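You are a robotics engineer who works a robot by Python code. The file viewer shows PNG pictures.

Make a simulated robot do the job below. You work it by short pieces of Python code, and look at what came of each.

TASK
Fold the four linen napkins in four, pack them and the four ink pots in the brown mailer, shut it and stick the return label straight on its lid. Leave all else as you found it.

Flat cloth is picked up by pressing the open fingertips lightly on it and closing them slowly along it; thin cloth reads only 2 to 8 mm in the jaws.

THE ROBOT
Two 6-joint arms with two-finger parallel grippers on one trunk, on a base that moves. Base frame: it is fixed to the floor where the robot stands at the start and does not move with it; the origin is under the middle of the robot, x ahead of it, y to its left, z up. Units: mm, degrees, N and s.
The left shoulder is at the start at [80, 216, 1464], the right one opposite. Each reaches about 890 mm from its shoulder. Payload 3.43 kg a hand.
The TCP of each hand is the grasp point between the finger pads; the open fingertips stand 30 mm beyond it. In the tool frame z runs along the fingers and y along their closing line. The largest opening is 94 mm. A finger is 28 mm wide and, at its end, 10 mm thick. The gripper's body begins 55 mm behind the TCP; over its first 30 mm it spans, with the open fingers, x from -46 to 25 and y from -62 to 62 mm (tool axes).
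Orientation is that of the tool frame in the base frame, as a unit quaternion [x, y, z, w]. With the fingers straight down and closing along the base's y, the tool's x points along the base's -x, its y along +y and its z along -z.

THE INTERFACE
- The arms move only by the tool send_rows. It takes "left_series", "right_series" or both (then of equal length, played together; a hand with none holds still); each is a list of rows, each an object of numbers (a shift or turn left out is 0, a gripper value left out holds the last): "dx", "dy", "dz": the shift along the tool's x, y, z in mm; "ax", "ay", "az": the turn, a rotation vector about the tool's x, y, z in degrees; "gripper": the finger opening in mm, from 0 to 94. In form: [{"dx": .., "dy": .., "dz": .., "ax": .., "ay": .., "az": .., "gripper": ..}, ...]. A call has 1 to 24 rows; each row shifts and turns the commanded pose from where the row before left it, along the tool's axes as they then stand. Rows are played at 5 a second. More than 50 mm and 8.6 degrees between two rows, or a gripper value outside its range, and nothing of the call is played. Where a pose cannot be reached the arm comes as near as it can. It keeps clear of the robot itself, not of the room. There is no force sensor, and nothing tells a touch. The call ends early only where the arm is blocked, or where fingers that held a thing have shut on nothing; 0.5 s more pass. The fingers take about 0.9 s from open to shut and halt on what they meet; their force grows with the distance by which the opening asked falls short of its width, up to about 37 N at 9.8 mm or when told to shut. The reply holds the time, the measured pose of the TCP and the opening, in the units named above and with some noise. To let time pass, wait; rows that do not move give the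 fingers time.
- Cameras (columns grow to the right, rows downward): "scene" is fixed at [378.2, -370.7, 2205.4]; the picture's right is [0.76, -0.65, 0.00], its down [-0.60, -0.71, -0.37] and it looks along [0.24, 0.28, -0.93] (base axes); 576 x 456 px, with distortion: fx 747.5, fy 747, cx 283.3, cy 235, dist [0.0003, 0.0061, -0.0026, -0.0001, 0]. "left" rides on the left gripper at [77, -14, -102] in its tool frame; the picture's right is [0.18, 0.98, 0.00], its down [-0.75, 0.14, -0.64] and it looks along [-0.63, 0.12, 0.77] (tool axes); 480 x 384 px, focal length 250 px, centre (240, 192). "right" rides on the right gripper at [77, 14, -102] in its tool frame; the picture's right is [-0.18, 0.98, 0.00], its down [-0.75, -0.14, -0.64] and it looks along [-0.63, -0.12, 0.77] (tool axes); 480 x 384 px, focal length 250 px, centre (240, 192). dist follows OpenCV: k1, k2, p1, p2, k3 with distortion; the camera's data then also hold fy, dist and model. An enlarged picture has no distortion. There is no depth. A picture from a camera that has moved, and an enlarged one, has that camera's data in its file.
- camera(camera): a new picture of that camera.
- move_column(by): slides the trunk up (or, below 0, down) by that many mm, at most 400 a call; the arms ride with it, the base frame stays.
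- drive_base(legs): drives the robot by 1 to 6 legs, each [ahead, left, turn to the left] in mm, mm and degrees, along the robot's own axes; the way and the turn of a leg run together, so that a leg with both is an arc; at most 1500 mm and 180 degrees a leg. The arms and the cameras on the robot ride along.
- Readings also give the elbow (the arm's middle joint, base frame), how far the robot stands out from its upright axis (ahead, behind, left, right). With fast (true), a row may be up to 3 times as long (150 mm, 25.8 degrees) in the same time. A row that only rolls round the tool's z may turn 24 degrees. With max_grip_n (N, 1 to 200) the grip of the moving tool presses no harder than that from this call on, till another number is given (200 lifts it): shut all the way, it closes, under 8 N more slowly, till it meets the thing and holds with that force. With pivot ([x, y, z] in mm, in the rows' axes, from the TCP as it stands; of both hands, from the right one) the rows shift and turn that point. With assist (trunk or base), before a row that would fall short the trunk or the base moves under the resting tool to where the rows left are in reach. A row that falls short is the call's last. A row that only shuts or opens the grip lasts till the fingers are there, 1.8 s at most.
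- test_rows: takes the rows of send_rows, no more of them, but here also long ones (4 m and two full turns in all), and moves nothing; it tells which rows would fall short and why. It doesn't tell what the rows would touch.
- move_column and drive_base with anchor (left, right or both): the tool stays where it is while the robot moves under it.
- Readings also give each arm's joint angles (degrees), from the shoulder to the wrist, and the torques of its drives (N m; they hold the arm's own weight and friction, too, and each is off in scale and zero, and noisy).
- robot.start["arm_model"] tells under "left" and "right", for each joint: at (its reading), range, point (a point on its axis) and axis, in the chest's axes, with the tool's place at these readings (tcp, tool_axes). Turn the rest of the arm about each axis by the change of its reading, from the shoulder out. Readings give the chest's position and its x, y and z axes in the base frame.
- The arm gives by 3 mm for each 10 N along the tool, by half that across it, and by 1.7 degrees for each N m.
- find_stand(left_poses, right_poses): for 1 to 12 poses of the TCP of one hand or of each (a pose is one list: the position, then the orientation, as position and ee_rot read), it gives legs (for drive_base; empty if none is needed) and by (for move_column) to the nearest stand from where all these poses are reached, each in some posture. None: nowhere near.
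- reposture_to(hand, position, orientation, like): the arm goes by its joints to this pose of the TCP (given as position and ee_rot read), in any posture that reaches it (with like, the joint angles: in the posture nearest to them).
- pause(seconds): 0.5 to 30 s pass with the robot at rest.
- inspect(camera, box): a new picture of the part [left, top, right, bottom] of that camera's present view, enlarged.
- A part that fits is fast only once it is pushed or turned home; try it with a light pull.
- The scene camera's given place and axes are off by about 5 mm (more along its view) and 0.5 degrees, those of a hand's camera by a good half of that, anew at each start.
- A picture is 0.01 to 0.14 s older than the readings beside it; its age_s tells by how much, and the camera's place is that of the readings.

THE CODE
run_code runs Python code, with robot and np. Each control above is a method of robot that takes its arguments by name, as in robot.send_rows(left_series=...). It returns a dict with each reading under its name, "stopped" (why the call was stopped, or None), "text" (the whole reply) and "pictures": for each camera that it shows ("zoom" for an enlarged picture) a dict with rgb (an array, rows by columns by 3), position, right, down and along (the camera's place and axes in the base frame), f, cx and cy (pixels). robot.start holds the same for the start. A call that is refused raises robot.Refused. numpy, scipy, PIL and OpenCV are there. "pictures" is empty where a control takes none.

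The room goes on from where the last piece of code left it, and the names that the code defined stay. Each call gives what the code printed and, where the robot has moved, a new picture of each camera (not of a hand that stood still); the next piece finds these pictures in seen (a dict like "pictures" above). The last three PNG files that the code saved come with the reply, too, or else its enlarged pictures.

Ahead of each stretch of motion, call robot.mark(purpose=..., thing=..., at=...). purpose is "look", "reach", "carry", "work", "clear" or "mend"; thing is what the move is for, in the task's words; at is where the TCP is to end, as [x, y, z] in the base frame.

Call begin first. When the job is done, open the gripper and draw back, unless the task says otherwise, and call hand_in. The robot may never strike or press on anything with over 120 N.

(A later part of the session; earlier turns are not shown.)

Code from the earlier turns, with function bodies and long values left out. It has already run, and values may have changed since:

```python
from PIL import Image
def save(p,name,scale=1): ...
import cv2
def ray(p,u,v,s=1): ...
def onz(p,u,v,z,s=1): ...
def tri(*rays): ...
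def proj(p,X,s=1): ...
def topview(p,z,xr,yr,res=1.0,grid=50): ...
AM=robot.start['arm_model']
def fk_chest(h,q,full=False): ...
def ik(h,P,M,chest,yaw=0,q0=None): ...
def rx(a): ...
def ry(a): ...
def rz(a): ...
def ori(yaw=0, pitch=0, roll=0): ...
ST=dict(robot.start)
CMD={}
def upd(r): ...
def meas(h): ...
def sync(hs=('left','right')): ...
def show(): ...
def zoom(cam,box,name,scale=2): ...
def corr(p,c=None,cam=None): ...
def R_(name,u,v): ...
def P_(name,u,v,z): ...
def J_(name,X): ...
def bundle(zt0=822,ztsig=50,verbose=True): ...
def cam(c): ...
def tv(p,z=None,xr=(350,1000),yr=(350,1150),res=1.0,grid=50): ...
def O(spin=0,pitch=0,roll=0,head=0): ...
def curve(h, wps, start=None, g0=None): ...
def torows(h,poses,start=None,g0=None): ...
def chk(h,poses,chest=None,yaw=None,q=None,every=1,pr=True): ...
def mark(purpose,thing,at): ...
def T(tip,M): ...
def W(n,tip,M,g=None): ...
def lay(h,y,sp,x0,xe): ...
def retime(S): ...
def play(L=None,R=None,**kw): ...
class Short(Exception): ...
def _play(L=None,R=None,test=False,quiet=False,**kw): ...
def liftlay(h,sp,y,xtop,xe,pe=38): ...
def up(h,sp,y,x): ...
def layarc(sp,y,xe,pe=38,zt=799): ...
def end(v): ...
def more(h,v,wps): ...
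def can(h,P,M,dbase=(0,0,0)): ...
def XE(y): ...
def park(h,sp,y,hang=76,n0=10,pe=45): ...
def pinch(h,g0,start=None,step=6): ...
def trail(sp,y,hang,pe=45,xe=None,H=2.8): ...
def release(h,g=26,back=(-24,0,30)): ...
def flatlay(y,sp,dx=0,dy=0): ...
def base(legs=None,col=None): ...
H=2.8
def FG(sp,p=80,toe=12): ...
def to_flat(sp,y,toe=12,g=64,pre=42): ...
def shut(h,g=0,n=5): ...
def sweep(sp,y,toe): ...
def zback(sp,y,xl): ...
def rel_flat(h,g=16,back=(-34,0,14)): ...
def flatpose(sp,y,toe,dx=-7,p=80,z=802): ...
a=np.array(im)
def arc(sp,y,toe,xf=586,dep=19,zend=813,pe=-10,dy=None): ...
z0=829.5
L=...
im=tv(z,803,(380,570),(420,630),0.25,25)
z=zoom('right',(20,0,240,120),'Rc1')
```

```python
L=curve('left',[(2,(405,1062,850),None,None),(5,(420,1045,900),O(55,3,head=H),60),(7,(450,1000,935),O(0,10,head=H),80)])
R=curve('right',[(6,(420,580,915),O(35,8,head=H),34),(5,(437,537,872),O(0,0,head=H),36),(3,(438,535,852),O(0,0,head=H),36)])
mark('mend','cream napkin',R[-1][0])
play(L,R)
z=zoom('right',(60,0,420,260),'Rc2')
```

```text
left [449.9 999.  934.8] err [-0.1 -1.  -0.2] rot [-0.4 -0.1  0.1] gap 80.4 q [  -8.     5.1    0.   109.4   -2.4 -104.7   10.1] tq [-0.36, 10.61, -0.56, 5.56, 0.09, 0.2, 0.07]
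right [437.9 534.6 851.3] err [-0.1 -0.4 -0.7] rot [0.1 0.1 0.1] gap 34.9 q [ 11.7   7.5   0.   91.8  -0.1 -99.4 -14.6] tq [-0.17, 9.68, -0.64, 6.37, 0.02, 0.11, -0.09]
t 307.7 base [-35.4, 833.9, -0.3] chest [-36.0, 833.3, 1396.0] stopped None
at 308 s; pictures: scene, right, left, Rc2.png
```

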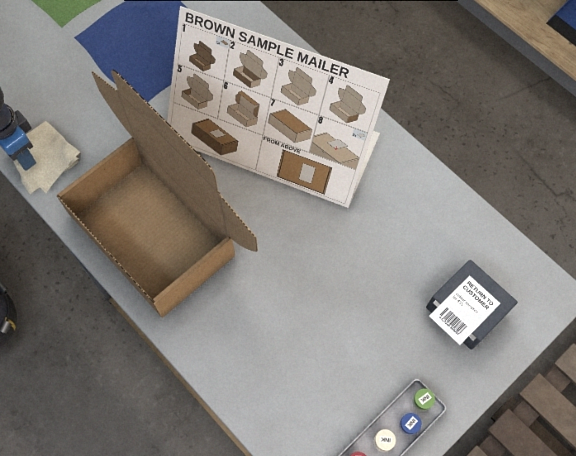

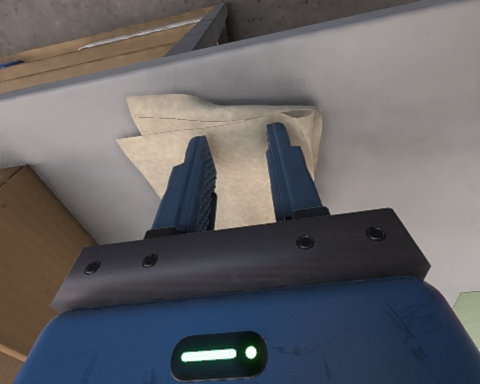

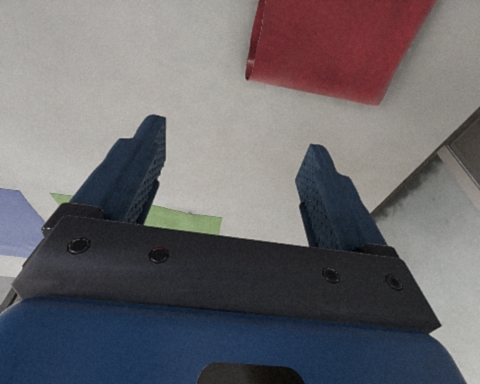

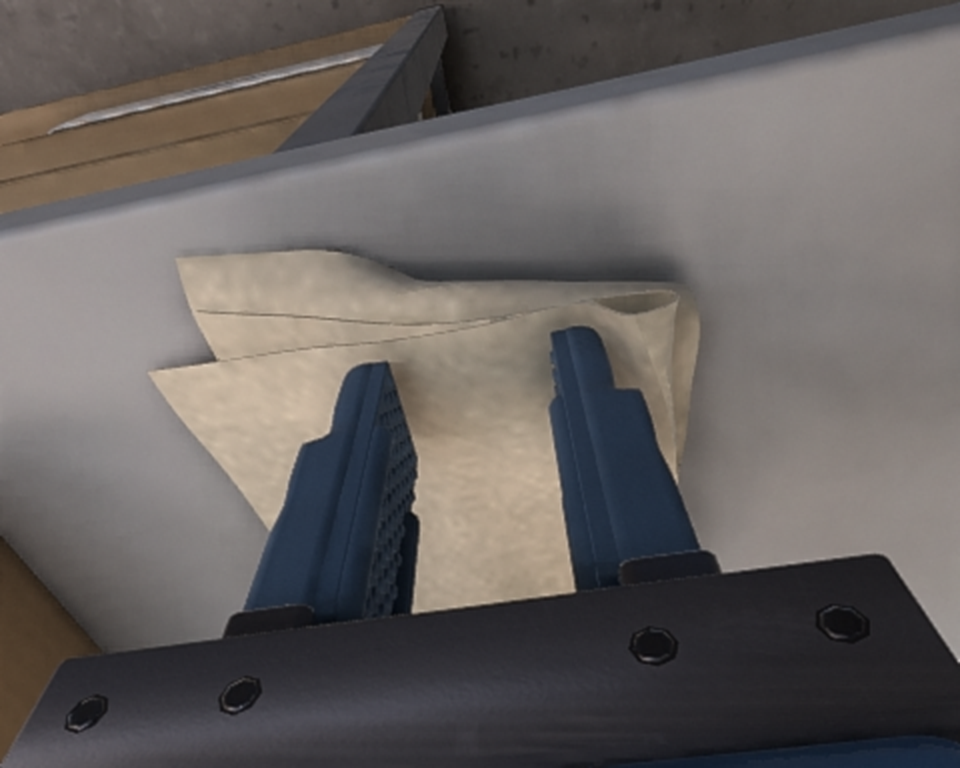

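```python
R=curve('right',[(2,(439,535,836),None,36),(2,(439,535,830.5),None,36)])
mark('mend','cream napkin',R[-1][0])
R+=pinch('right',36,start=end(R),step=6)
play(None,R)
z=zoom('right',(60,0,420,260),'Rc3')
```

```text
left [449.5 999.5 934.9] err [-0.5 -0.5 -0.1] rot [-0.4 -0.1 -0. ] gap 80.4 q [  -8.     5.1    0.   109.4   -2.4 -104.7   10.2] tq [-0.59, 11.7, -0.39, 5.34, 0.07, 0.21, 0.01]
right [439.6 534.9 833.1] err [ 0.6 -0.1  2.7] rot [-0.1  0.3 -0.2] gap 1.9 q [ 11.7   7.9   0.   88.    0.  -96.2 -14.8] tq [0.41, 7.56, -0.7, 3.79, -0.32, 0.2, -0.09]
t 311.4 base [-35.4, 833.8, -0.3] chest [-36.6, 833.9, 1396.0] stopped None
at 311 s; pictures: scene, right, Rc3.png
```

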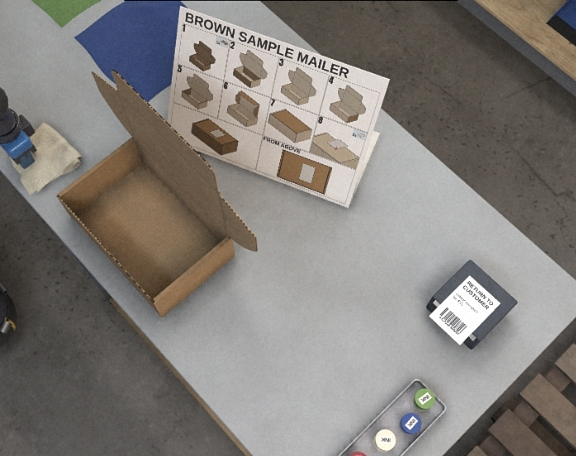

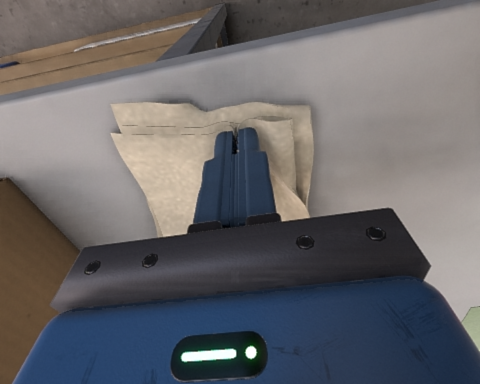

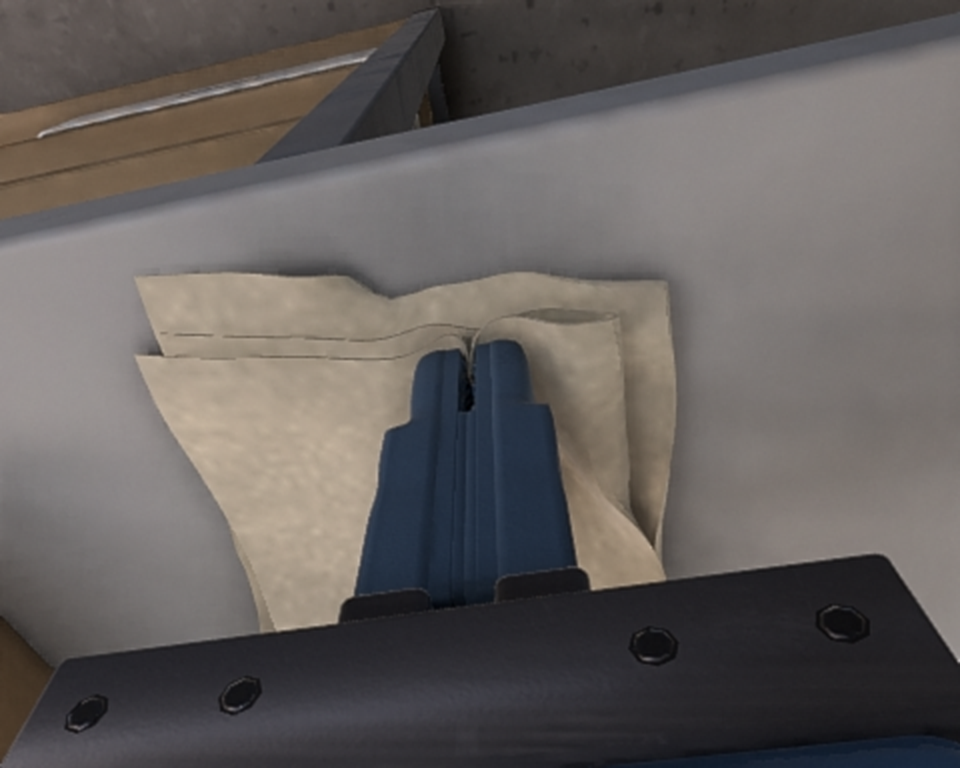

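```python
R=curve('right',[W(3,(446,536,842),O(0,0,head=H)),W(3,(482,538,882),O(0,-3,-3,head=H)),W(3,(532,541,894),O(0,-6,-6,head=H)),W(3,(582,544,878),O(0,-9,-9,head=H)),W(4,(618,546,840),O(0,-10,-10,head=H))])
mark('mend','cream napkin',R[-1][0])
play(None,R,test=True)
```

```text
right ik err max 9.4 at 15 min [   2.5    7.9   12.5  -11.1 -109.3  -14.6] max [ 11.5  56.6  93.5   0.  -75.7  -3.2] end [  2.5  55.9  12.5 -11.1 -75.7  -3.2]
16 rows: right hand would fall short: row 16 (row 16: the arm is stretched; short by 12.0 mm and 0.0 degrees; the last pose is in reach with the trunk moved by -50.0 mm; with assist the robot looks for a place from which the rows are in reach)
at 311 s; pictures: scene
```

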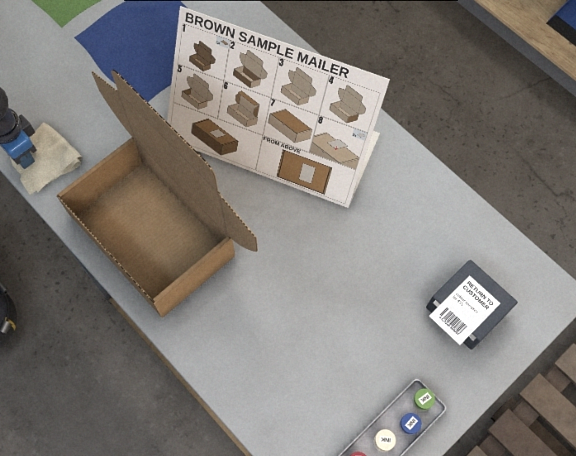

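```python
R=curve('right',[W(3,(446,536,842),O(0,0,head=H)),W(3,(482,538,882),O(0,-2,-3,head=H)),W(3,(532,541,894),O(0,-3,-6,head=H)),W(3,(582,544,878),O(0,-3,-9,head=H)),W(4,(616,546,842),O(0,-3,-10,head=H))])
mark('mend','cream napkin',R[-1][0])
play(None,R)
z=zoom('right',(0,0,480,384),'Rc4')
z=zoom('scene',(0,60,130,200),'Sc4')
```

```text
left [450.  999.  934.7] err [ 0.  -1.  -0.3] rot [-0.4 -0.1 -0. ] gap 80.4 q [  -8.     5.1    0.   109.4   -2.4 -104.7   10.2] tq [-0.85, 11.99, -0.06, 5.7, 0.08, 0.16, 0.05]
right [617.1 551.2 870.9] err [-0.2 -0.1 -0.6] rot [0.3 0.  0.2] gap 1.9 q [  2.7  43.1   0.   38.2 -10.6 -83.4  -4.3] tq [-0.37, 18.61, -0.63, 5.98, -0.23, 0.07, -0.05]
t 315.2 base [-35.4, 833.9, -0.3] chest [-35.9, 833.2, 1396.0] stopped None
at 315 s; pictures: scene, right, Rc4.png, Sc4.png
```

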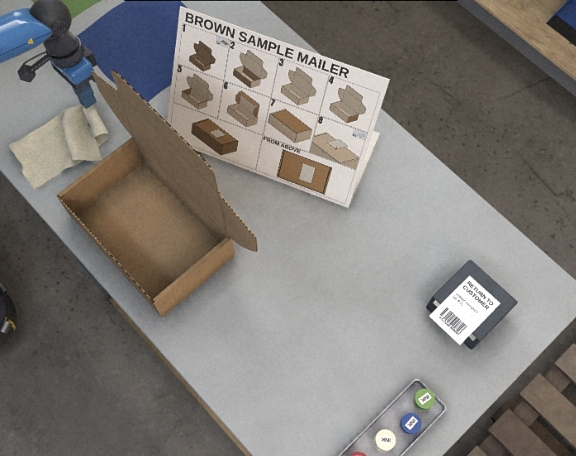

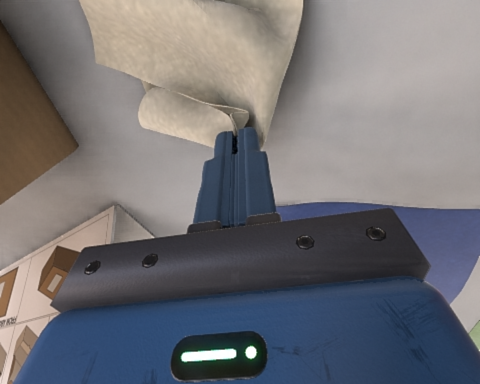

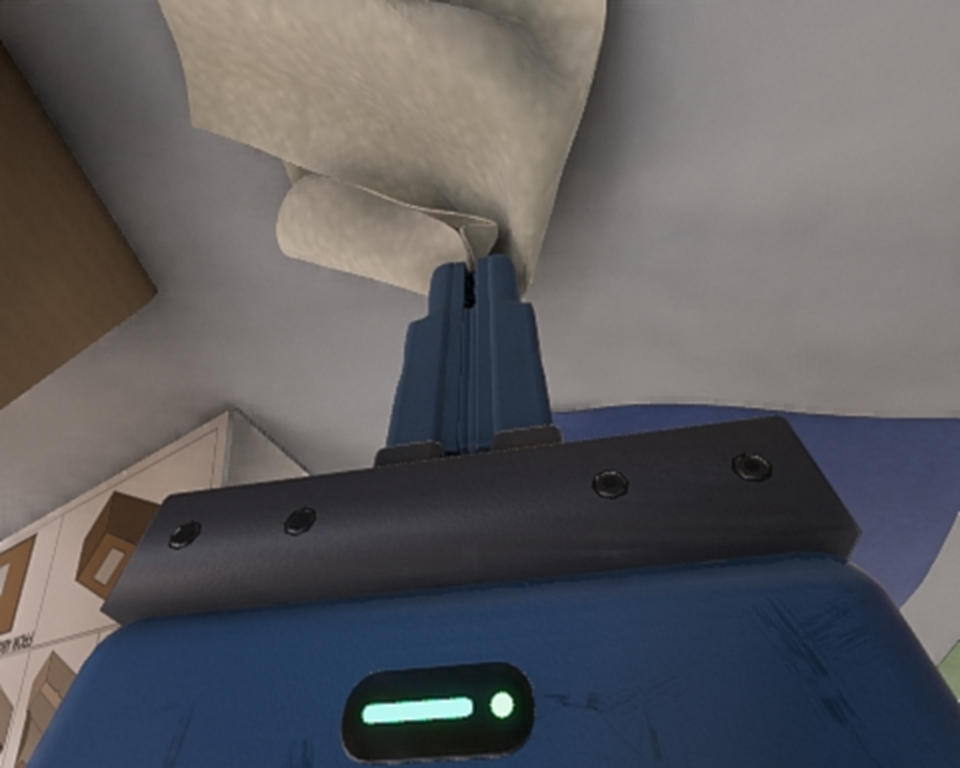

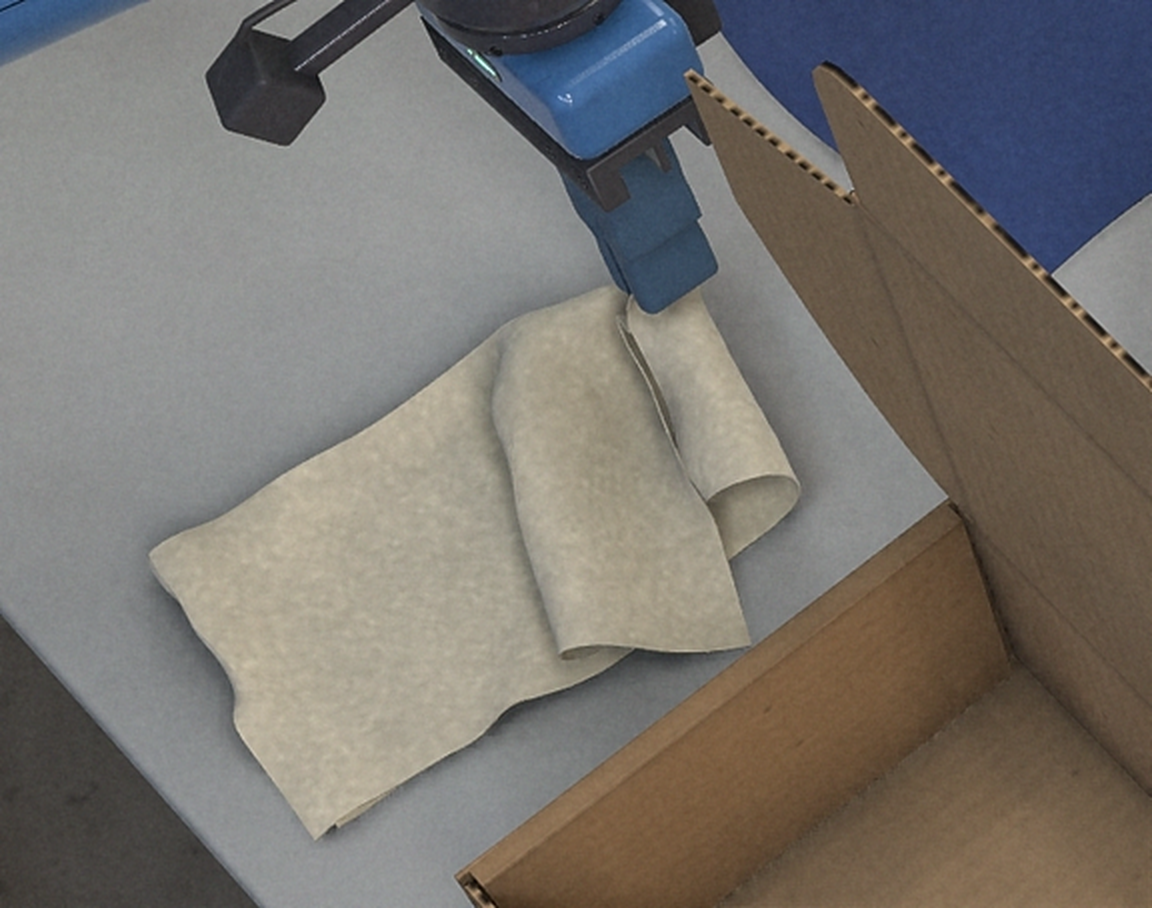

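```python
P,M=CMD['right']
R=[(P+[0.5,0,0.3],M,14.),(P+[1,0,0.6],M,26.),(P+[1.5,0,1],M,30.),(P+[2,0,3],M,30.)]
R=more('right',R,[W(3,(600,548,880),O(12,0,-8,head=H),28),W(5,(520,540,885),O(52,0,-3,head=H),24),W(5,(474,529,838),O(90,0,0,head=H),22)])
mark('mend','cream napkin',R[-1][0])
play(None,R)
z=zoom('right',(0,0,480,384),'Rc5')
z=zoom('scene',(0,60,130,200),'Sc5')
```

```text
left [450.  998.9 934.7] err [ 0.  -1.1 -0.3] rot [-0.4 -0.1 -0. ] gap 80.4 q [  -8.     5.1    0.   109.4   -2.4 -104.7   10.2] tq [-0.88, 11.07, -0.61, 5.29, 0.08, 0.15, -0.02]
right [473.7 528.6 867.7] err [-0.3 -0.4 -0.3] rot [-0.   0.2  0. ] gap 23.8 q [  11.4   13.4    0.    87.    -0.2 -100.3 -104.4] tq [-0.46, 11.67, -0.72, 6.39, -0.01, 0.09, -0.03]
t 319.7 base [-35.4, 833.8, -0.3] chest [-35.8, 833.0, 1396.0] stopped None
at 320 s; pictures: scene, right, Rc5.png, Sc5.png
```

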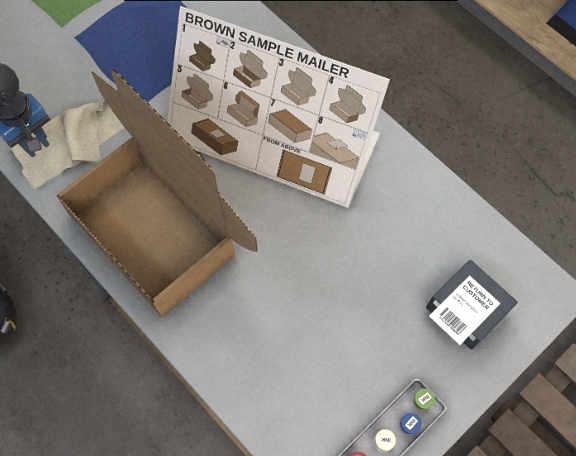

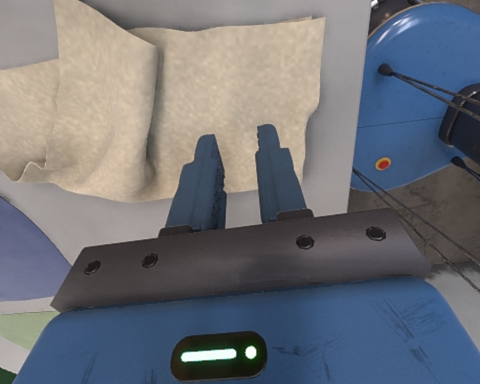

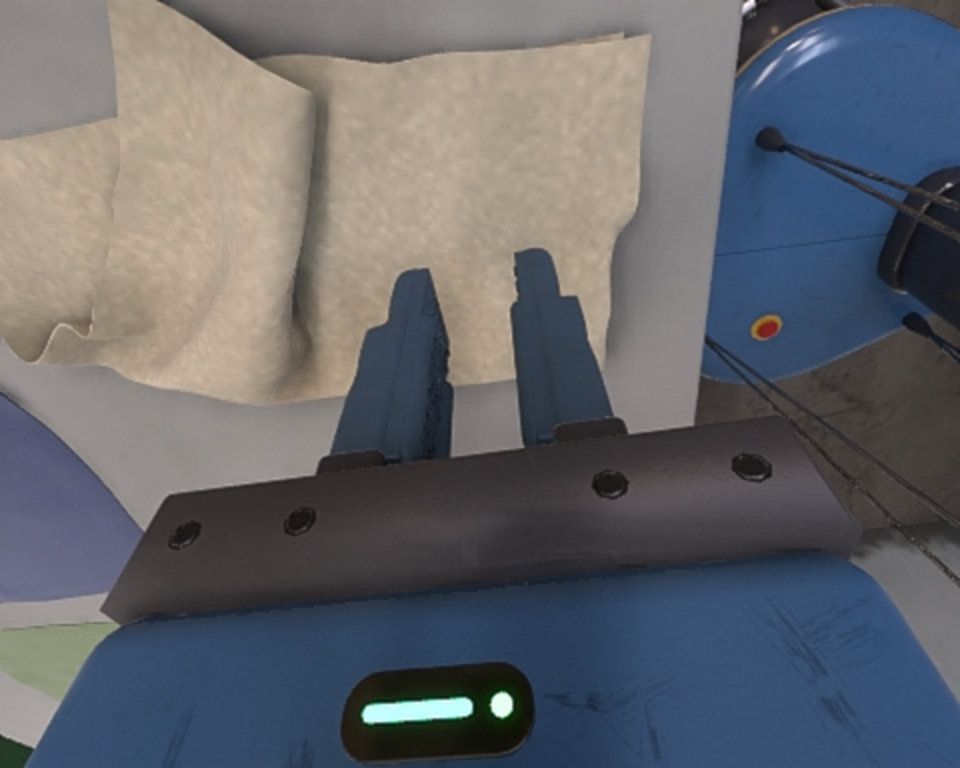

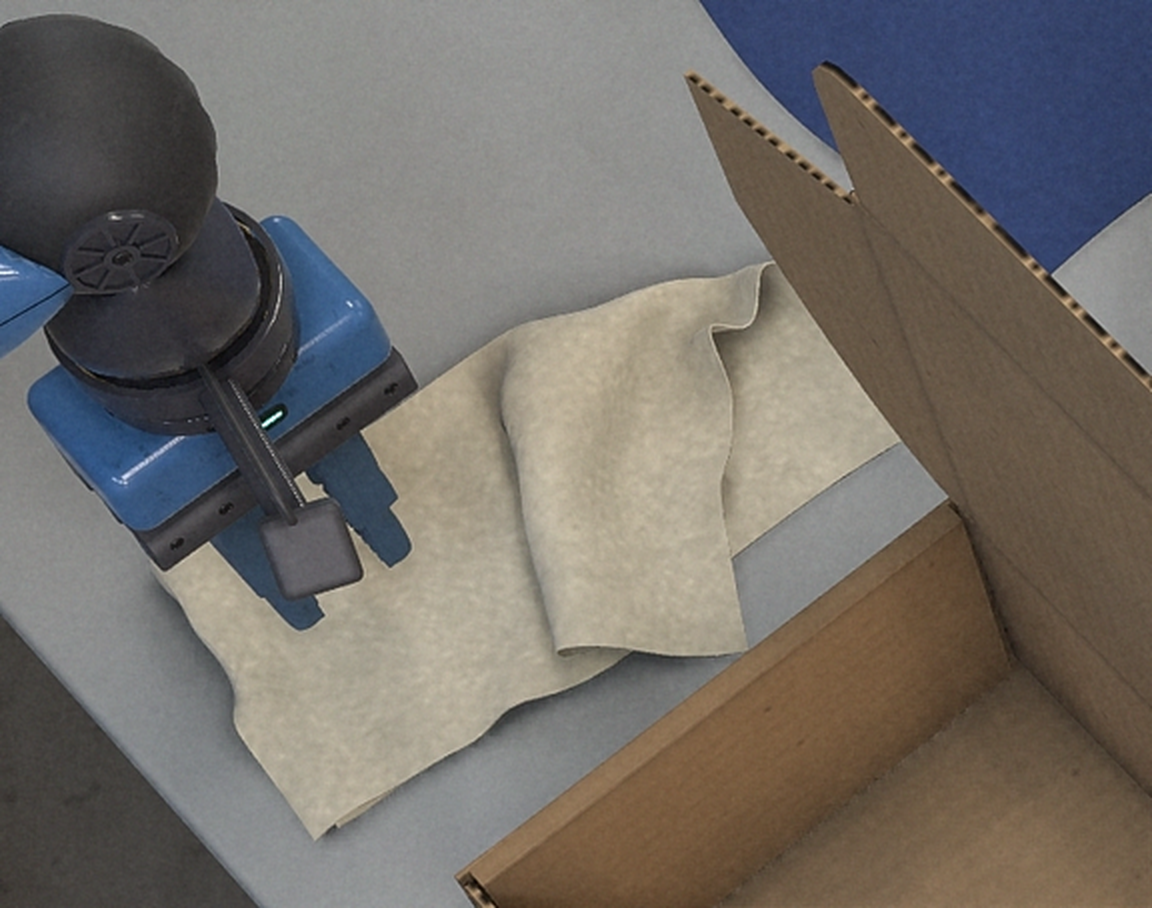

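```python
R=curve('right',[(2,(469,529,842),None,22),(2,(468,529,828.8),None,22)])
R=more('right',R,[(1,(468,529,828.6),None,22),(7,(422,516,828.6),None,22)])
mark('mend','cream napkin',R[-1][0])
play(None,R)
z=zoom('right',(120,0,480,288),'Rc6')
z=zoom('scene',(0,80,130,220),'Sc6')
```

```text
left [449.5 999.4 934.9] err [-0.5 -0.6 -0.1] rot [-0.4 -0.1 -0. ] gap 80.4 q [  -8.     5.1    0.   109.4   -2.4 -104.7   10.2] tq [-0.77, 11.44, -0.42, 5.79, -0.05, 0.15, -0.08]
right [422.7 515.5 831.6] err [ 0.7 -0.5  3. ] rot [0.2 0.2 0.2] gap 20.7 q [  14.9    5.7    0.    90.5   -0.1  -95.9 -107.6] tq [-0.04, 5.82, -0.65, 3.73, -0.33, -0.17, -0.05]
t 322.6 base [-35.4, 833.8, -0.3] chest [-36.6, 833.8, 1396.0] stopped None
at 323 s; pictures: scene, right, Rc6.png, Sc6.png
```

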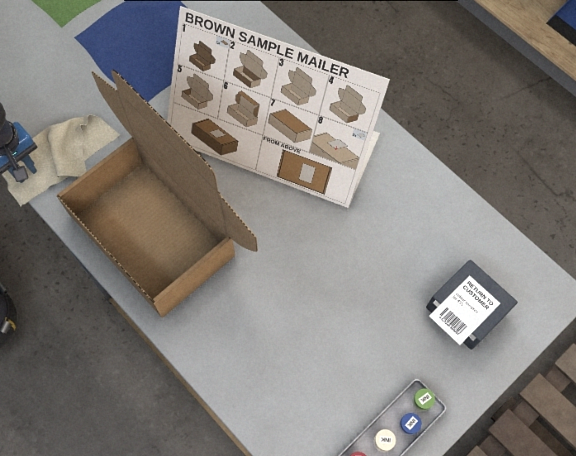

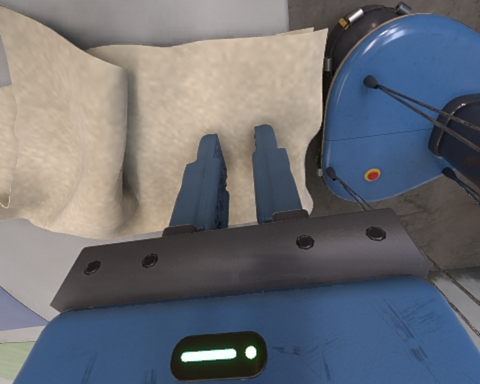

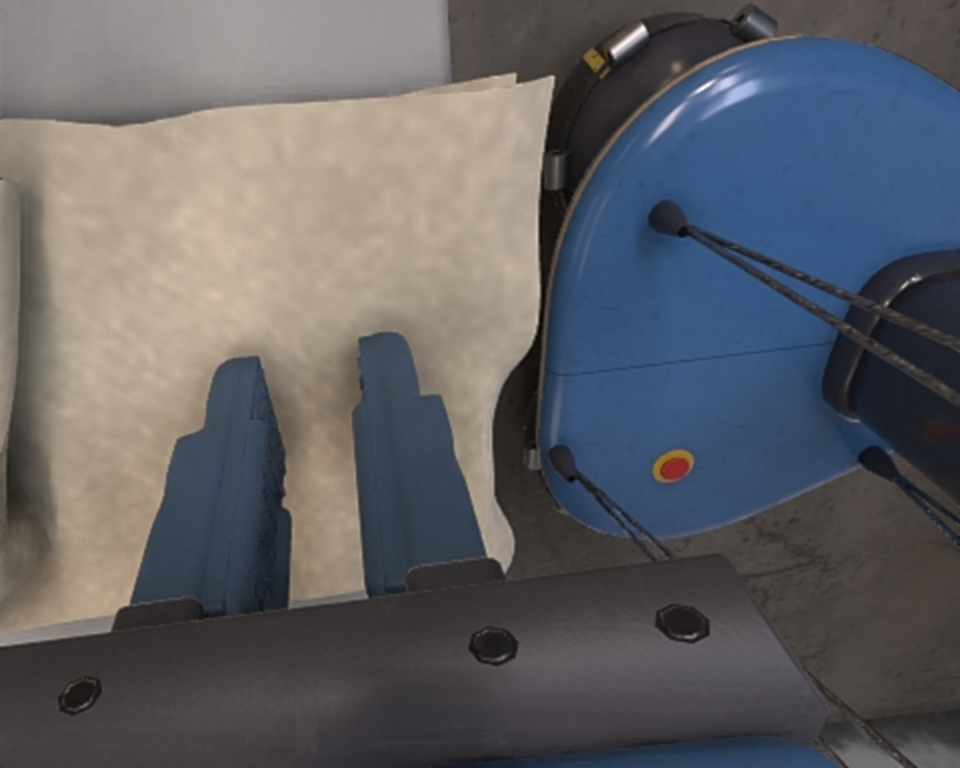

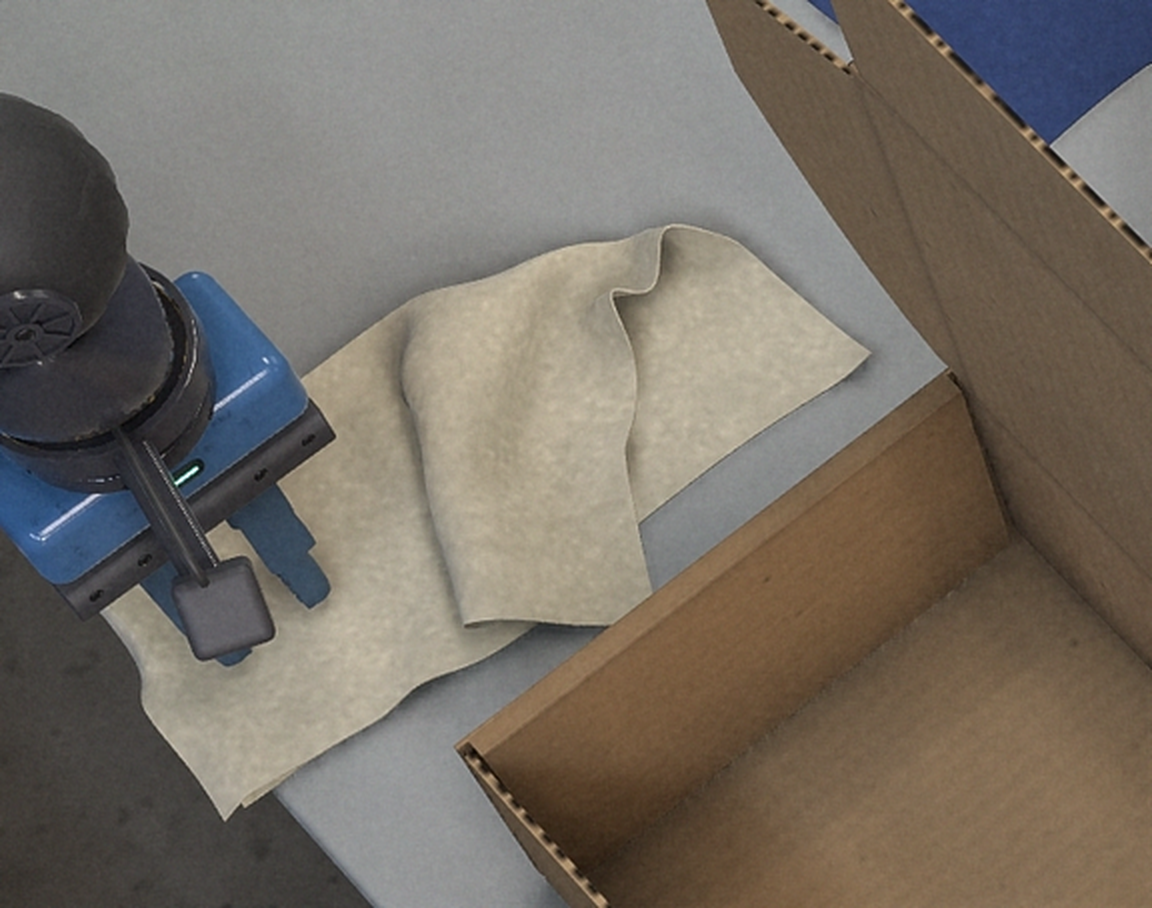

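```python
y=508;xe=XE(y);sp=90;toe=0
wp=[W(2,(414,515,822),O(sp,2,head=H),30),W(4,(xe-8,y+2,852),O(sp,24,0,head=H),56),W(4,(xe-48,y,842),O(sp,52,0,head=H),70),W(4,(xe-50,y,797),FG(sp,77,toe),76)]
R=curve('right',wp)
mark('mend','cream napkin',R[-1][0])
play(None,R,test=True)
play(None,R)
z=zoom('right',(110,0,370,220),'Rc7')
a=np.array(Image.open('Rc7.png').convert('RGB'))
for y in (450,480,510,540,575):
    xe=XE(y)
    pts=np.array([[xe,y,799],[xe-10,y,799],[xe-20,y,799],[xe-30,y,799],[xe,y,789],[xe,y,779],[xe-20,y,779],[xe-10,y,779]])
    uv=J_('Rc7',pts)
    for k,(u,v) in enumerate(uv): cv2.circle(a,(int(u),int(v)),2,(255,255,0) if k<4 else (0,255,255),-1)
Image.fromarray(a).save('t.png')
```

```text
right ik err max 65.1 at 13 min [  15.1  -29.8   93.3    0.3  -98.3 -172. ] max [  50.6    4.8  118.    69.   -41.8 -108.1] end [  44.9  -28.5   99.2   69.   -41.8 -172. ]
14 rows: right hand would fall short: row 8, 9, 10, 11, 12, 13, 14 (row 8: the arm would meet the robot's body; short by 16.0 mm and 7.0 degrees; the last pose is in reach with the trunk moved by 100.0 mm; with assist the robot looks for a place from which the rows are in reach)
Traceback (most recent call last):
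  File "code99", line 6, in <module>
    play(None,R)
    ~~~~^^^^^^^^
  File "code22", line 19, in play
    return _play(S.get('left'),S.get('right'),**kw)
  File "code24", line 15, in _play
    if 'every row is in reach' not in t: raise Short('not sent (rows %d-%d): '%(a,b)+t)
                                         ^^^^^^^^^^^^^^^^^^^^^^^^^^^^^^^^^^^^^^^^^^^^^^
Short: not sent (rows 0-14): right hand would fall short: row 8, 9, 10, 11, 12, 13, 14 (row 8: the arm would meet the robot's body; short by 16.0 mm and 7.0 degrees; the last pose is in reach with the trunk moved by 100.0 mm; with assist the robot looks for a place from which the rows are in reach)
at 323 s; pictures: scene
```

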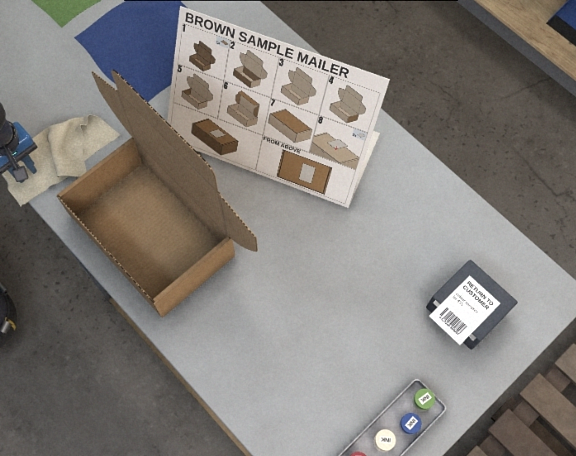

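```python
def tst(h,v):
    st=int(np.ceil(len(v)/24));sub=(v[::-1][::st])[::-1]
    t=robot.test_rows(**{h+'_series':torows(h,sub)})['text'];return t[:230]
def pre_wp(sp,y,toe,g=76,pre=48,z=797):
    xe=XE(y);t=toe*np.sign(sp)
    return [W(4,(xe-8,y,852),O(sp,24,t*.45,head=H),g*.75),W(4,(xe-pre+2,y,842),O(sp,52,t*.8,head=H),g*.9),W(4,(xe-pre,y,z),FG(sp,77,toe),g)]
for toe in (-8,-14,-20):
    R=curve('right',[W(2,(414,515,822),O(90,2,head=H),30)]+pre_wp(90,508,toe))
    Q,E=chk('right',R)
    print(toe,tst('right',R))
```

```text
right ik err max 57.9 at 13 min [  15.1  -32.6   93.3    0.3  -98.3 -172. ] max [  42.4    4.8  118.8   72.1  -21.6 -108.1] end [  32.9  -31.3   99.2   72.1  -21.6 -172. ]
-8 right hand would fall short: row 8, 9, 10, 11, 12, 13, 14 (row 8: the arm would meet the robot's body; short by 16.0 mm and 7.0 degrees; the last pose is in reach with the trunk moved by 100.0 mm; with assist the robot looks for a
right ik err max 52.0 at 13 min [  15.1  -34.2   93.3    0.3  -98.3 -172. ] max [  34.7    4.8  119.2   75.3   -6.1 -108.1] end [  22.7  -32.4   98.3   75.3   -6.1 -172. ]
-14 right hand would fall short: row 8, 9, 10, 11, 12, 13, 14 (row 8: the arm would meet the robot's body; short by 13.0 mm and 6.0 degrees; the last pose is in reach with the trunk moved by 100.0 mm; with assist the robot looks for a
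right ik err max 1.8 at 11 min [  15.1  -35.1   83.7  -42.9  -98.3 -172. ] max [ 27.    4.8 119.3  70.3  25.1 -57.5] end [ 26.6 -29.6  83.7 -21.7  25.1 -76.7]
-20 right hand would fall short: row 8, 9, 10, 11, 12, 13, 14 (row 8: the arm would meet the robot's body; short by 6.0 mm and 3.0 degrees; the last pose is in reach with the trunk moved by 100.0 mm; with assist the robot looks for a
at 323 s; pictures: scene
```

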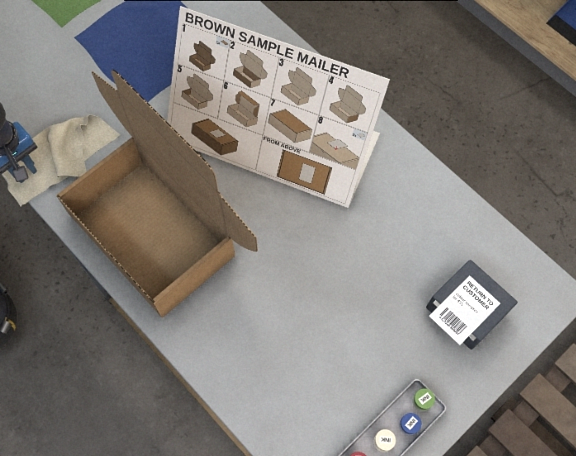

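```python
def sh(v,d): return [(P-np.array(d,float),M,g) for P,M,g in v]
y=508;xe=XE(y)
for dz in (85,110):
  for toe in (-10,-18):
    t=toe
    wp=[W(2,(414,515,822),O(90,2,head=H),30)]+pre_wp(90,y,toe)+[W(2,(xe-7,y,802),FG(90,80,toe))]
    R=curve('right',wp)
    Q,E=chk('right',R,chest=np.array(ST['chest position'])+[0,0,dz])
    print(dz,toe,tst('right',sh(R,(0,0,dz))))
    R2=more('right',R,[W(3,(xe+10,y,900),O(90,50,t,head=H)),W(3,(xe+10,y,1040),O(90,32,t,head=H)),W(2,(xe-30,y,1040),O(90,32,t,head=H)),W(3,(xe-34,y,880),O(90,25,t,head=H)),W(3,(xe+30,y,850),O(90,20,t,head=H)),W(3,(xe+180,y,868),O(90,14,t,head=H))])
    Q,E=chk('right',R2,chest=np.array(ST['chest position'])+[0,0,dz])
    print('   ',tst('right',sh(R2,(0,0,dz))))
```

```text
right ik err max 83.5 at 14 min [  15.1  -27.5   76.     0.3  -82.8 -172. ] max [  36.5    6.3  102.5   75.8   -7.1 -108.2] end [  20.8  -21.3   81.7   75.8   -7.1 -172. ]
85 -10 right hand would fall short: row 8, 9, 10, 11, 12, 13, 14, 15, 16 (row 8: the arm would meet the robot's body; short by 12.0 mm and 5.0 degrees; another posture of the arm reaches the last pose; with assist the robot looks for a p
right ik err max 83.5 at 14 min [   8.4  -27.5   65.4   -7.5  -84.4 -172. ] max [ 36.5  20.1 137.2  75.8  -7.1 -98.7] end [  8.4  20.1  65.4  -7.5 -70.1 -98.7]
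    right hand would fall short: row 5, 6, 7, 8, 9, 10, 11, 12, 13, 14 (row 5: the arm would meet the robot's body; short by 26.0 mm and 12.0 degrees; another posture of the arm reaches the last pose; with assist the robot looks for a
right ik err max 30.2 at 11 min [  15.1  -28.8   47.4  -31.6  -82.8 -172. ] max [ 31.7   6.3 102.8  72.2  44.5 -73.2] end [ 22.3 -11.1  47.4 -10.1  44.5 -87.1]
85 -18 right hand would fall short: row 8, 9, 10, 11, 12, 13, 14, 15, 16 (row 8: the arm would meet the robot's body; short by 4.0 mm and 2.0 degrees; another posture of the arm reaches the last pose; with assist the robot looks for a pl
right ik err max 30.2 at 11 min [   4.6  -28.8   47.4  -31.6  -82.8 -172. ] max [ 31.7  19.8 137.   72.2  44.5 -73.2] end [  4.6  19.8  64.6 -17.2 -69.  -91.4]
    right hand would fall short: row 5, 6, 7, 8, 9, 10 (row 5: the arm would meet the robot's body; short by 19.0 mm and 9.0 degrees; another posture of the arm reaches the last pose; with assist the robot looks for a place from which
right ik err max 91.8 at 14 min [  15.1  -25.4   69.7    0.3  -78.  -172. ] max [  36.5    7.6   97.    75.8   -5.6 -108.2] end [  19.8  -19.3   77.2   75.8   -5.6 -172. ]
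110 -10 right hand would fall short: row 8, 9, 10, 11, 12, 13, 14, 15, 16 (row 8: the arm would meet the robot's body; short by 9.0 mm and 4.0 degrees; another posture of the arm reaches the last pose; with assist the robot looks for a pl
right ik err max 91.8 at 14 min [   8.4  -25.4   59.    -7.8  -79.4 -172. ] max [ 36.5  21.4 133.4  75.8  -5.6 -98. ] end [  8.4  21.4  59.   -7.8 -64.9 -98. ]
    right hand would fall short: row 5, 6, 7, 8, 9, 10, 11, 12, 13, 14 (row 5: the arm would meet the robot's body; short by 24.0 mm and 11.0 degrees; another posture of the arm reaches the last pose; with assist the robot looks for a
right ik err max 14.3 at 10 min [  15.1  -26.6   28.7  -39.8  -78.  -172. ] max [ 31.7   7.6  97.3  68.3  54.8 -66.4] end [ 22.3  -2.8  28.7  -8.6  54.8 -89.3]
110 -18 right hand would fall short: row 9, 10, 11, 12, 13, 14, 15, 16 (row 9: the arm would meet the robot's body; short by 15.0 mm and 8.0 degrees; another posture of the arm reaches the last pose; with assist the robot looks for a plac
right ik err max 14.3 at 10 min [   4.6  -26.6   28.7  -57.9  -78.  -172. ] max [ 31.7  21.1 133.2  68.3  54.8 -41.7] end [  4.6  21.1  57.9 -17.9 -63.9 -89.7]
    right hand would fall short: row 5, 6, 7, 8, 9, 10 (row 5: the arm would meet the robot's body; short by 15.0 mm and 7.0 degrees; another posture of the arm reaches the last pose; with assist the robot looks for a place from which
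at 323 s; pictures: scene
```

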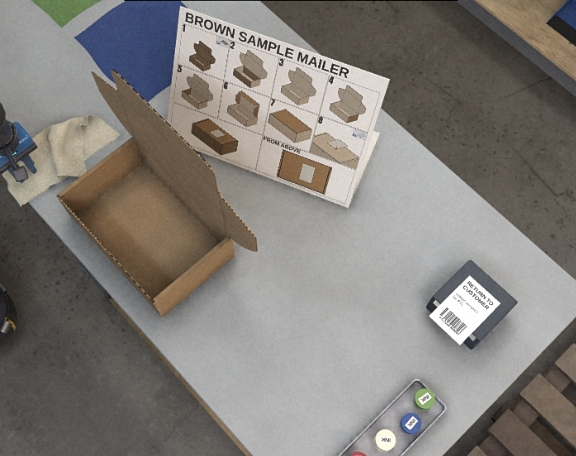

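```python
R=curve('right',[(14,(412,722,828.6),None,22)])
mark('mend','cream napkin',R[-1][0])
play(None,R,quiet=True)
z=zoom('right',(0,0,480,384),'Rc7')
im=tv(z,803,(320,620),(600,860),0.35,25);Image.fromarray(im).save('t.png')
show()
```

```text
left [449.5 999.1 935. ] err [-0.5 -0.9  0. ] rot [-0.4 -0.1 -0. ] gap 80.4 q [  -8.     5.1    0.   109.4   -2.4 -104.7   10.2] tq [-0.3, 11.32, 0.11, 5.56, 0.06, 0.11, -0.01]
right [411.7 720.4 831.6] err [-0.3 -1.6  3. ] rot [0.2 0.3 0.2] gap 20.9 q [-15.9   4.2   0.   92.3  -0.3 -96.5 -76.9] tq [-0.49, 6.52, -0.74, 3.41, 0.49, 0.32, -0.08]
t 325.8 base [-35.4, 833.8, -0.3] chest [-36.7, 833.4, 1396.0] stopped None
at 326 s; pictures: scene, right, Rc7.png, t.png
```

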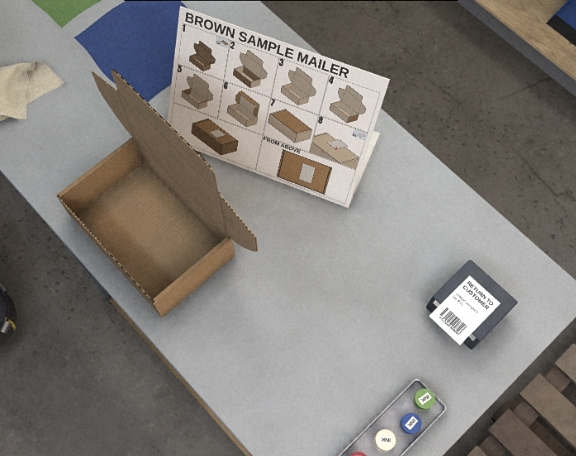

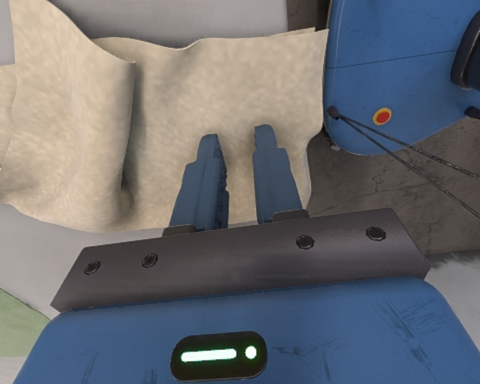

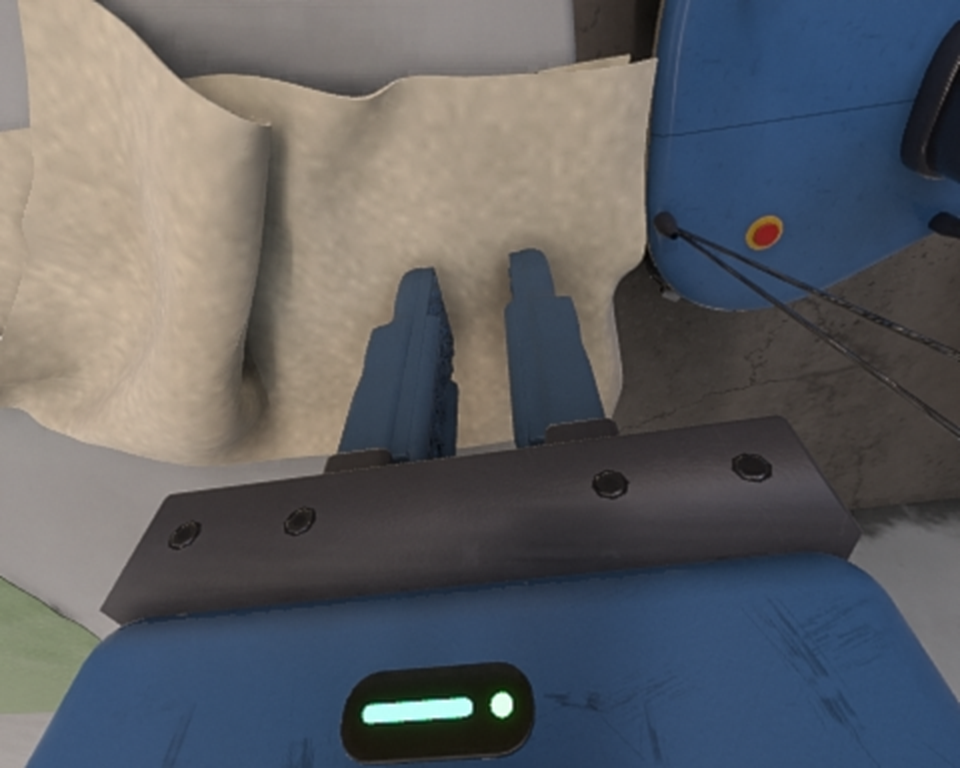

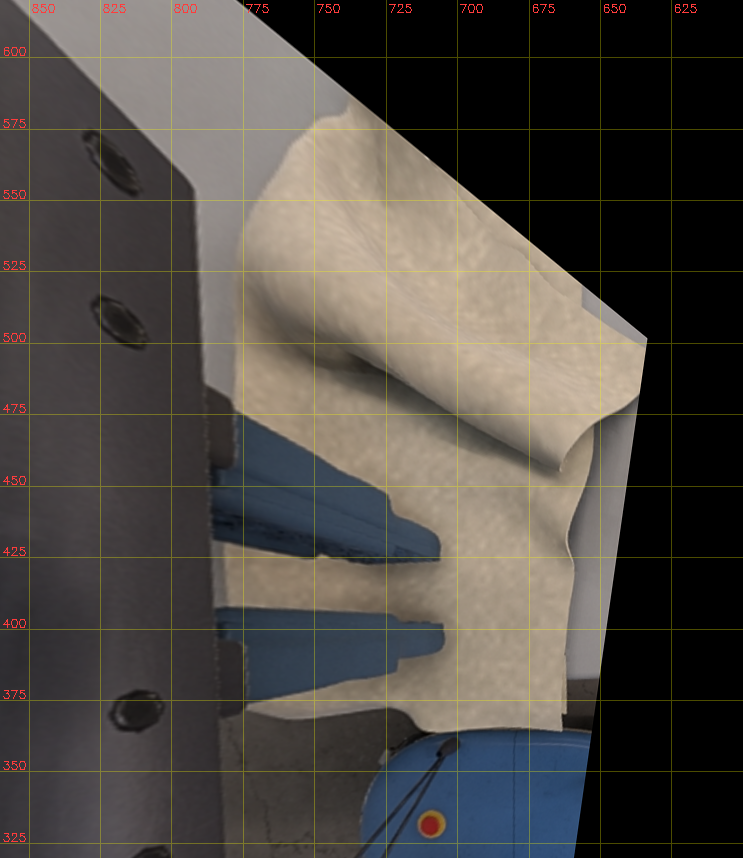

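```python
y=720;toe=9
R=curve('right',[(3,(401,722,828.6),None,22),(1,(401,722,830),None,22),W(2,(397,722,822),O(90,2,head=H),30)]+pre_wp(90,y,toe,g=72,pre=44,z=799))
mark('mend','cream napkin',R[-1][0])
chk('right',R);print(tst('right',R))
play(None,R)
def edgeview(h,name,ys):
    z=zoom(h,(110,0,370,220),name)
    a=np.array(Image.open(name+'.png').convert('RGB'))
    for y in ys:
        xe=XE(y)
        pts=np.array([[xe,y,799],[xe-10,y,799],[xe-20,y,799],[xe-30,y,799],[xe,y,789],[xe,y,779],[xe-20,y,779],[xe-10,y,779]])
        for k,(u,v) in enumerate(J_(name,pts)): cv2.circle(a,(int(u),int(v)),2,(255,255,0) if k<4 else (0,255,255),-1)
    Image.fromarray(a).save(name+'.png')
edgeview('right','Rc8',(665,690,720,750,780))
```

```text
right ik err max 0.0 at 12 min [ -39.4  -35.7   85.1 -125.8  -98.7  -76.8] max [-16.3   3.5 120.3   0.  -21.8  49.2] end [ -39.4  -30.3   85.1 -125.8  -33.1   49.2]
every row is in reach
left [450.3 999.  934.6] err [ 0.3 -1.  -0.4] rot [-0.4 -0.1 -0. ] gap 80.4 q [  -8.     5.1    0.   109.5   -2.4 -104.7   10.2] tq [-0.51, 11.24, -0.52, 5.6, 0.12, 0.15, -0.03]
right [304.2 713.3 805.4] err [-0.7 -0.6 -0.3] rot [ 0.1 -0.1 -0.2] gap 71.7 q [ -39.9  -30.6    0.    85.1 -125.4  -33.7   49. ] tq [0.24, -2.13, -0.73, 5.33, -0.4, -0.67, -0.14]
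t 329.9 base [-35.4, 833.8, -0.3] chest [-35.4, 833.2, 1396.0] stopped None
at 330 s; pictures: scene, right, Rc8.png
```

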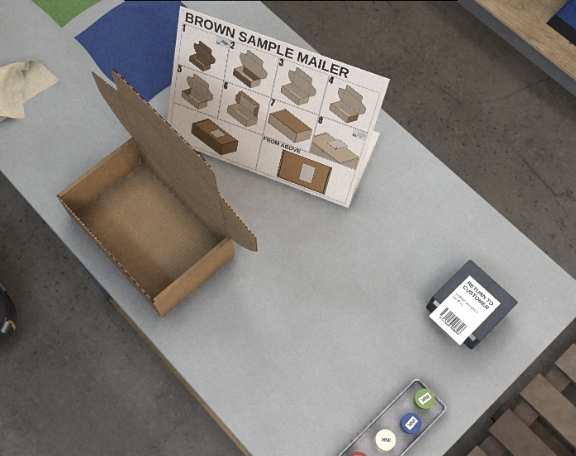

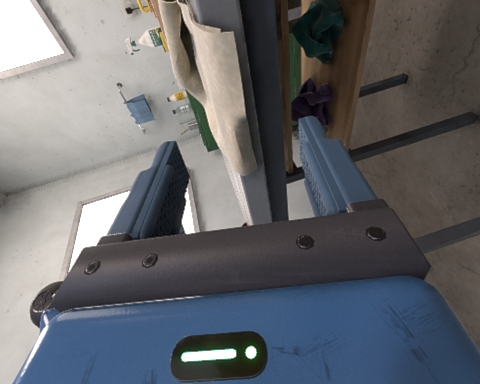

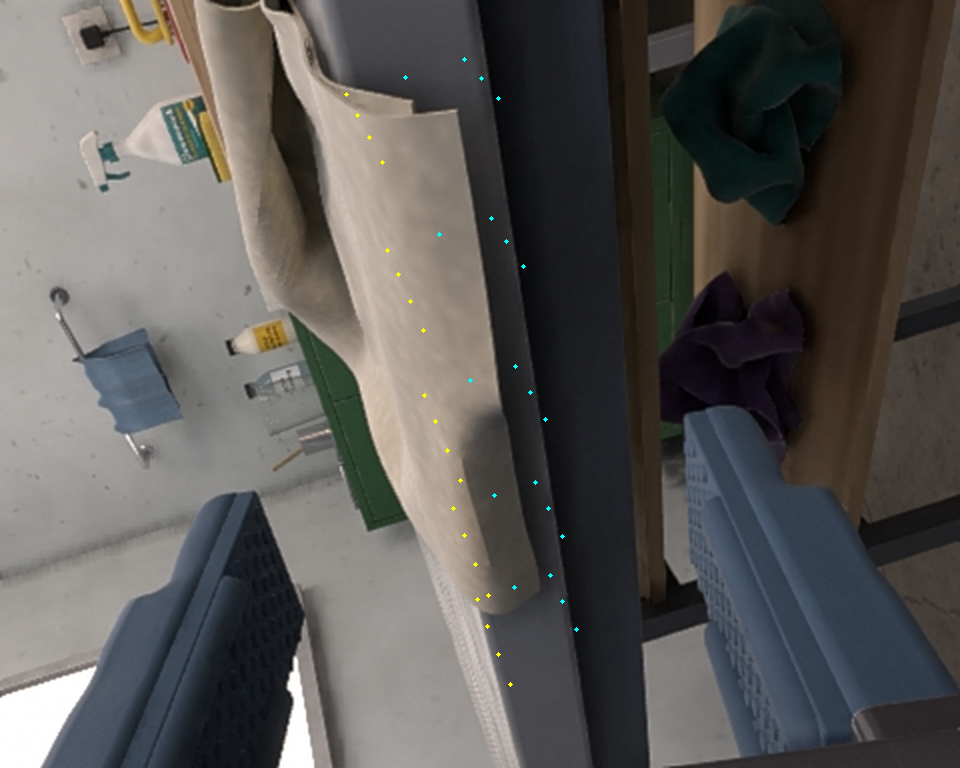

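```python
y=703;xe=XE(y);t=9
for dz,pt in ((0,45),(0,60),(40,45),(80,35)):
    R=curve('right',[W(4,(xe-6,y,802),FG(90,80,9),72)])
    R2=more('right',R,[W(4,(xe+4,y,900),O(90,62,t,head=H)),W(4,(xe+4,y,1040),O(90,pt,t,head=H)),W(2,(xe-24,y,1040),O(90,pt,t,head=H)),W(4,(xe-30,y,880),O(90,30,t,head=H)),W(4,(xe+30,y,850),O(90,22,t,head=H)),W(6,(xe+180,y,868),O(90,14,t,head=H))])
    Q,E=chk('right',R2,chest=np.array(ST['chest position'])+[0,0,dz])
    print(dz,pt,'   ',tst('right',sh(R2,(0,0,dz))))
print(AM['right']['range'])
```

```text
right ik err max 20.8 at 13 min [ -34.3  -33.9   81.4 -161.2  -87.8  -87.4] max [ -6.   17.6 147.    8.3  -5.6  76.1] end [ -6.   17.6  84.6   8.3 -87.8 -87.4]
0 45     right hand would fall short: row 3, 4, 5, 6, 7 (row 3: the arm can't take that pose from this posture; short by 5.0 mm and 1.0 degrees; another posture of the arm reaches the last pose; with assist the robot looks for a place from
right ik err max 0.0 at 14 min [ -34.3  -37.9   81.4 -161.2  -87.8  -87.4] max [ -6.   17.6 146.9   8.3  -5.4  76.1] end [ -6.   17.6  84.6   8.3 -87.8 -87.4]
0 60     right hand would fall short: row 4, 7 (row 4: the arm can't take that pose from this posture; short by 54.0 mm and 9.0 degrees; another posture of the arm reaches the last pose; with assist the robot looks for a place from which t
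right ik err max 24.5 at 14 min [ -34.3  -33.    68.7 -164.   -36.    62.6] max [  -2.9   17.4  144.3 -141.5   80.3   87.1] end [  -2.9   17.4   76.7 -164.    80.3   87.1]
40 45     right hand would fall short: row 4, 5, 6 (row 4: the arm can't take that pose from this posture; short by 44.0 mm and 7.0 degrees; another posture of the arm reaches the last pose; with assist the robot looks for a place from whic
right ik err max 25.5 at 13 min [ -34.3  -31.    52.5 -164.   -43.2   42.5] max [  -3.1   18.2  138.8 -126.8   80.1   87.3] end [  -3.1   18.2   68.4 -164.    72.8   85.2]
80 35     right hand would fall short: row 2, 4, 5, 6, 7, 8 (row 2: joint 4 at its end (1 is at the shoulder); short by 5.0 mm and 0.0 degrees; another posture of the arm reaches the last pose; with assist the robot looks for a place from w
[[-107.0, 107.0], [-66.0, 124.0], [0.0, 0.0], [2.0, 147.0], [-164.0, 164.0], [-115.0, 115.0], [-172.0, 172.0]]
at 330 s; pictures: scene
```

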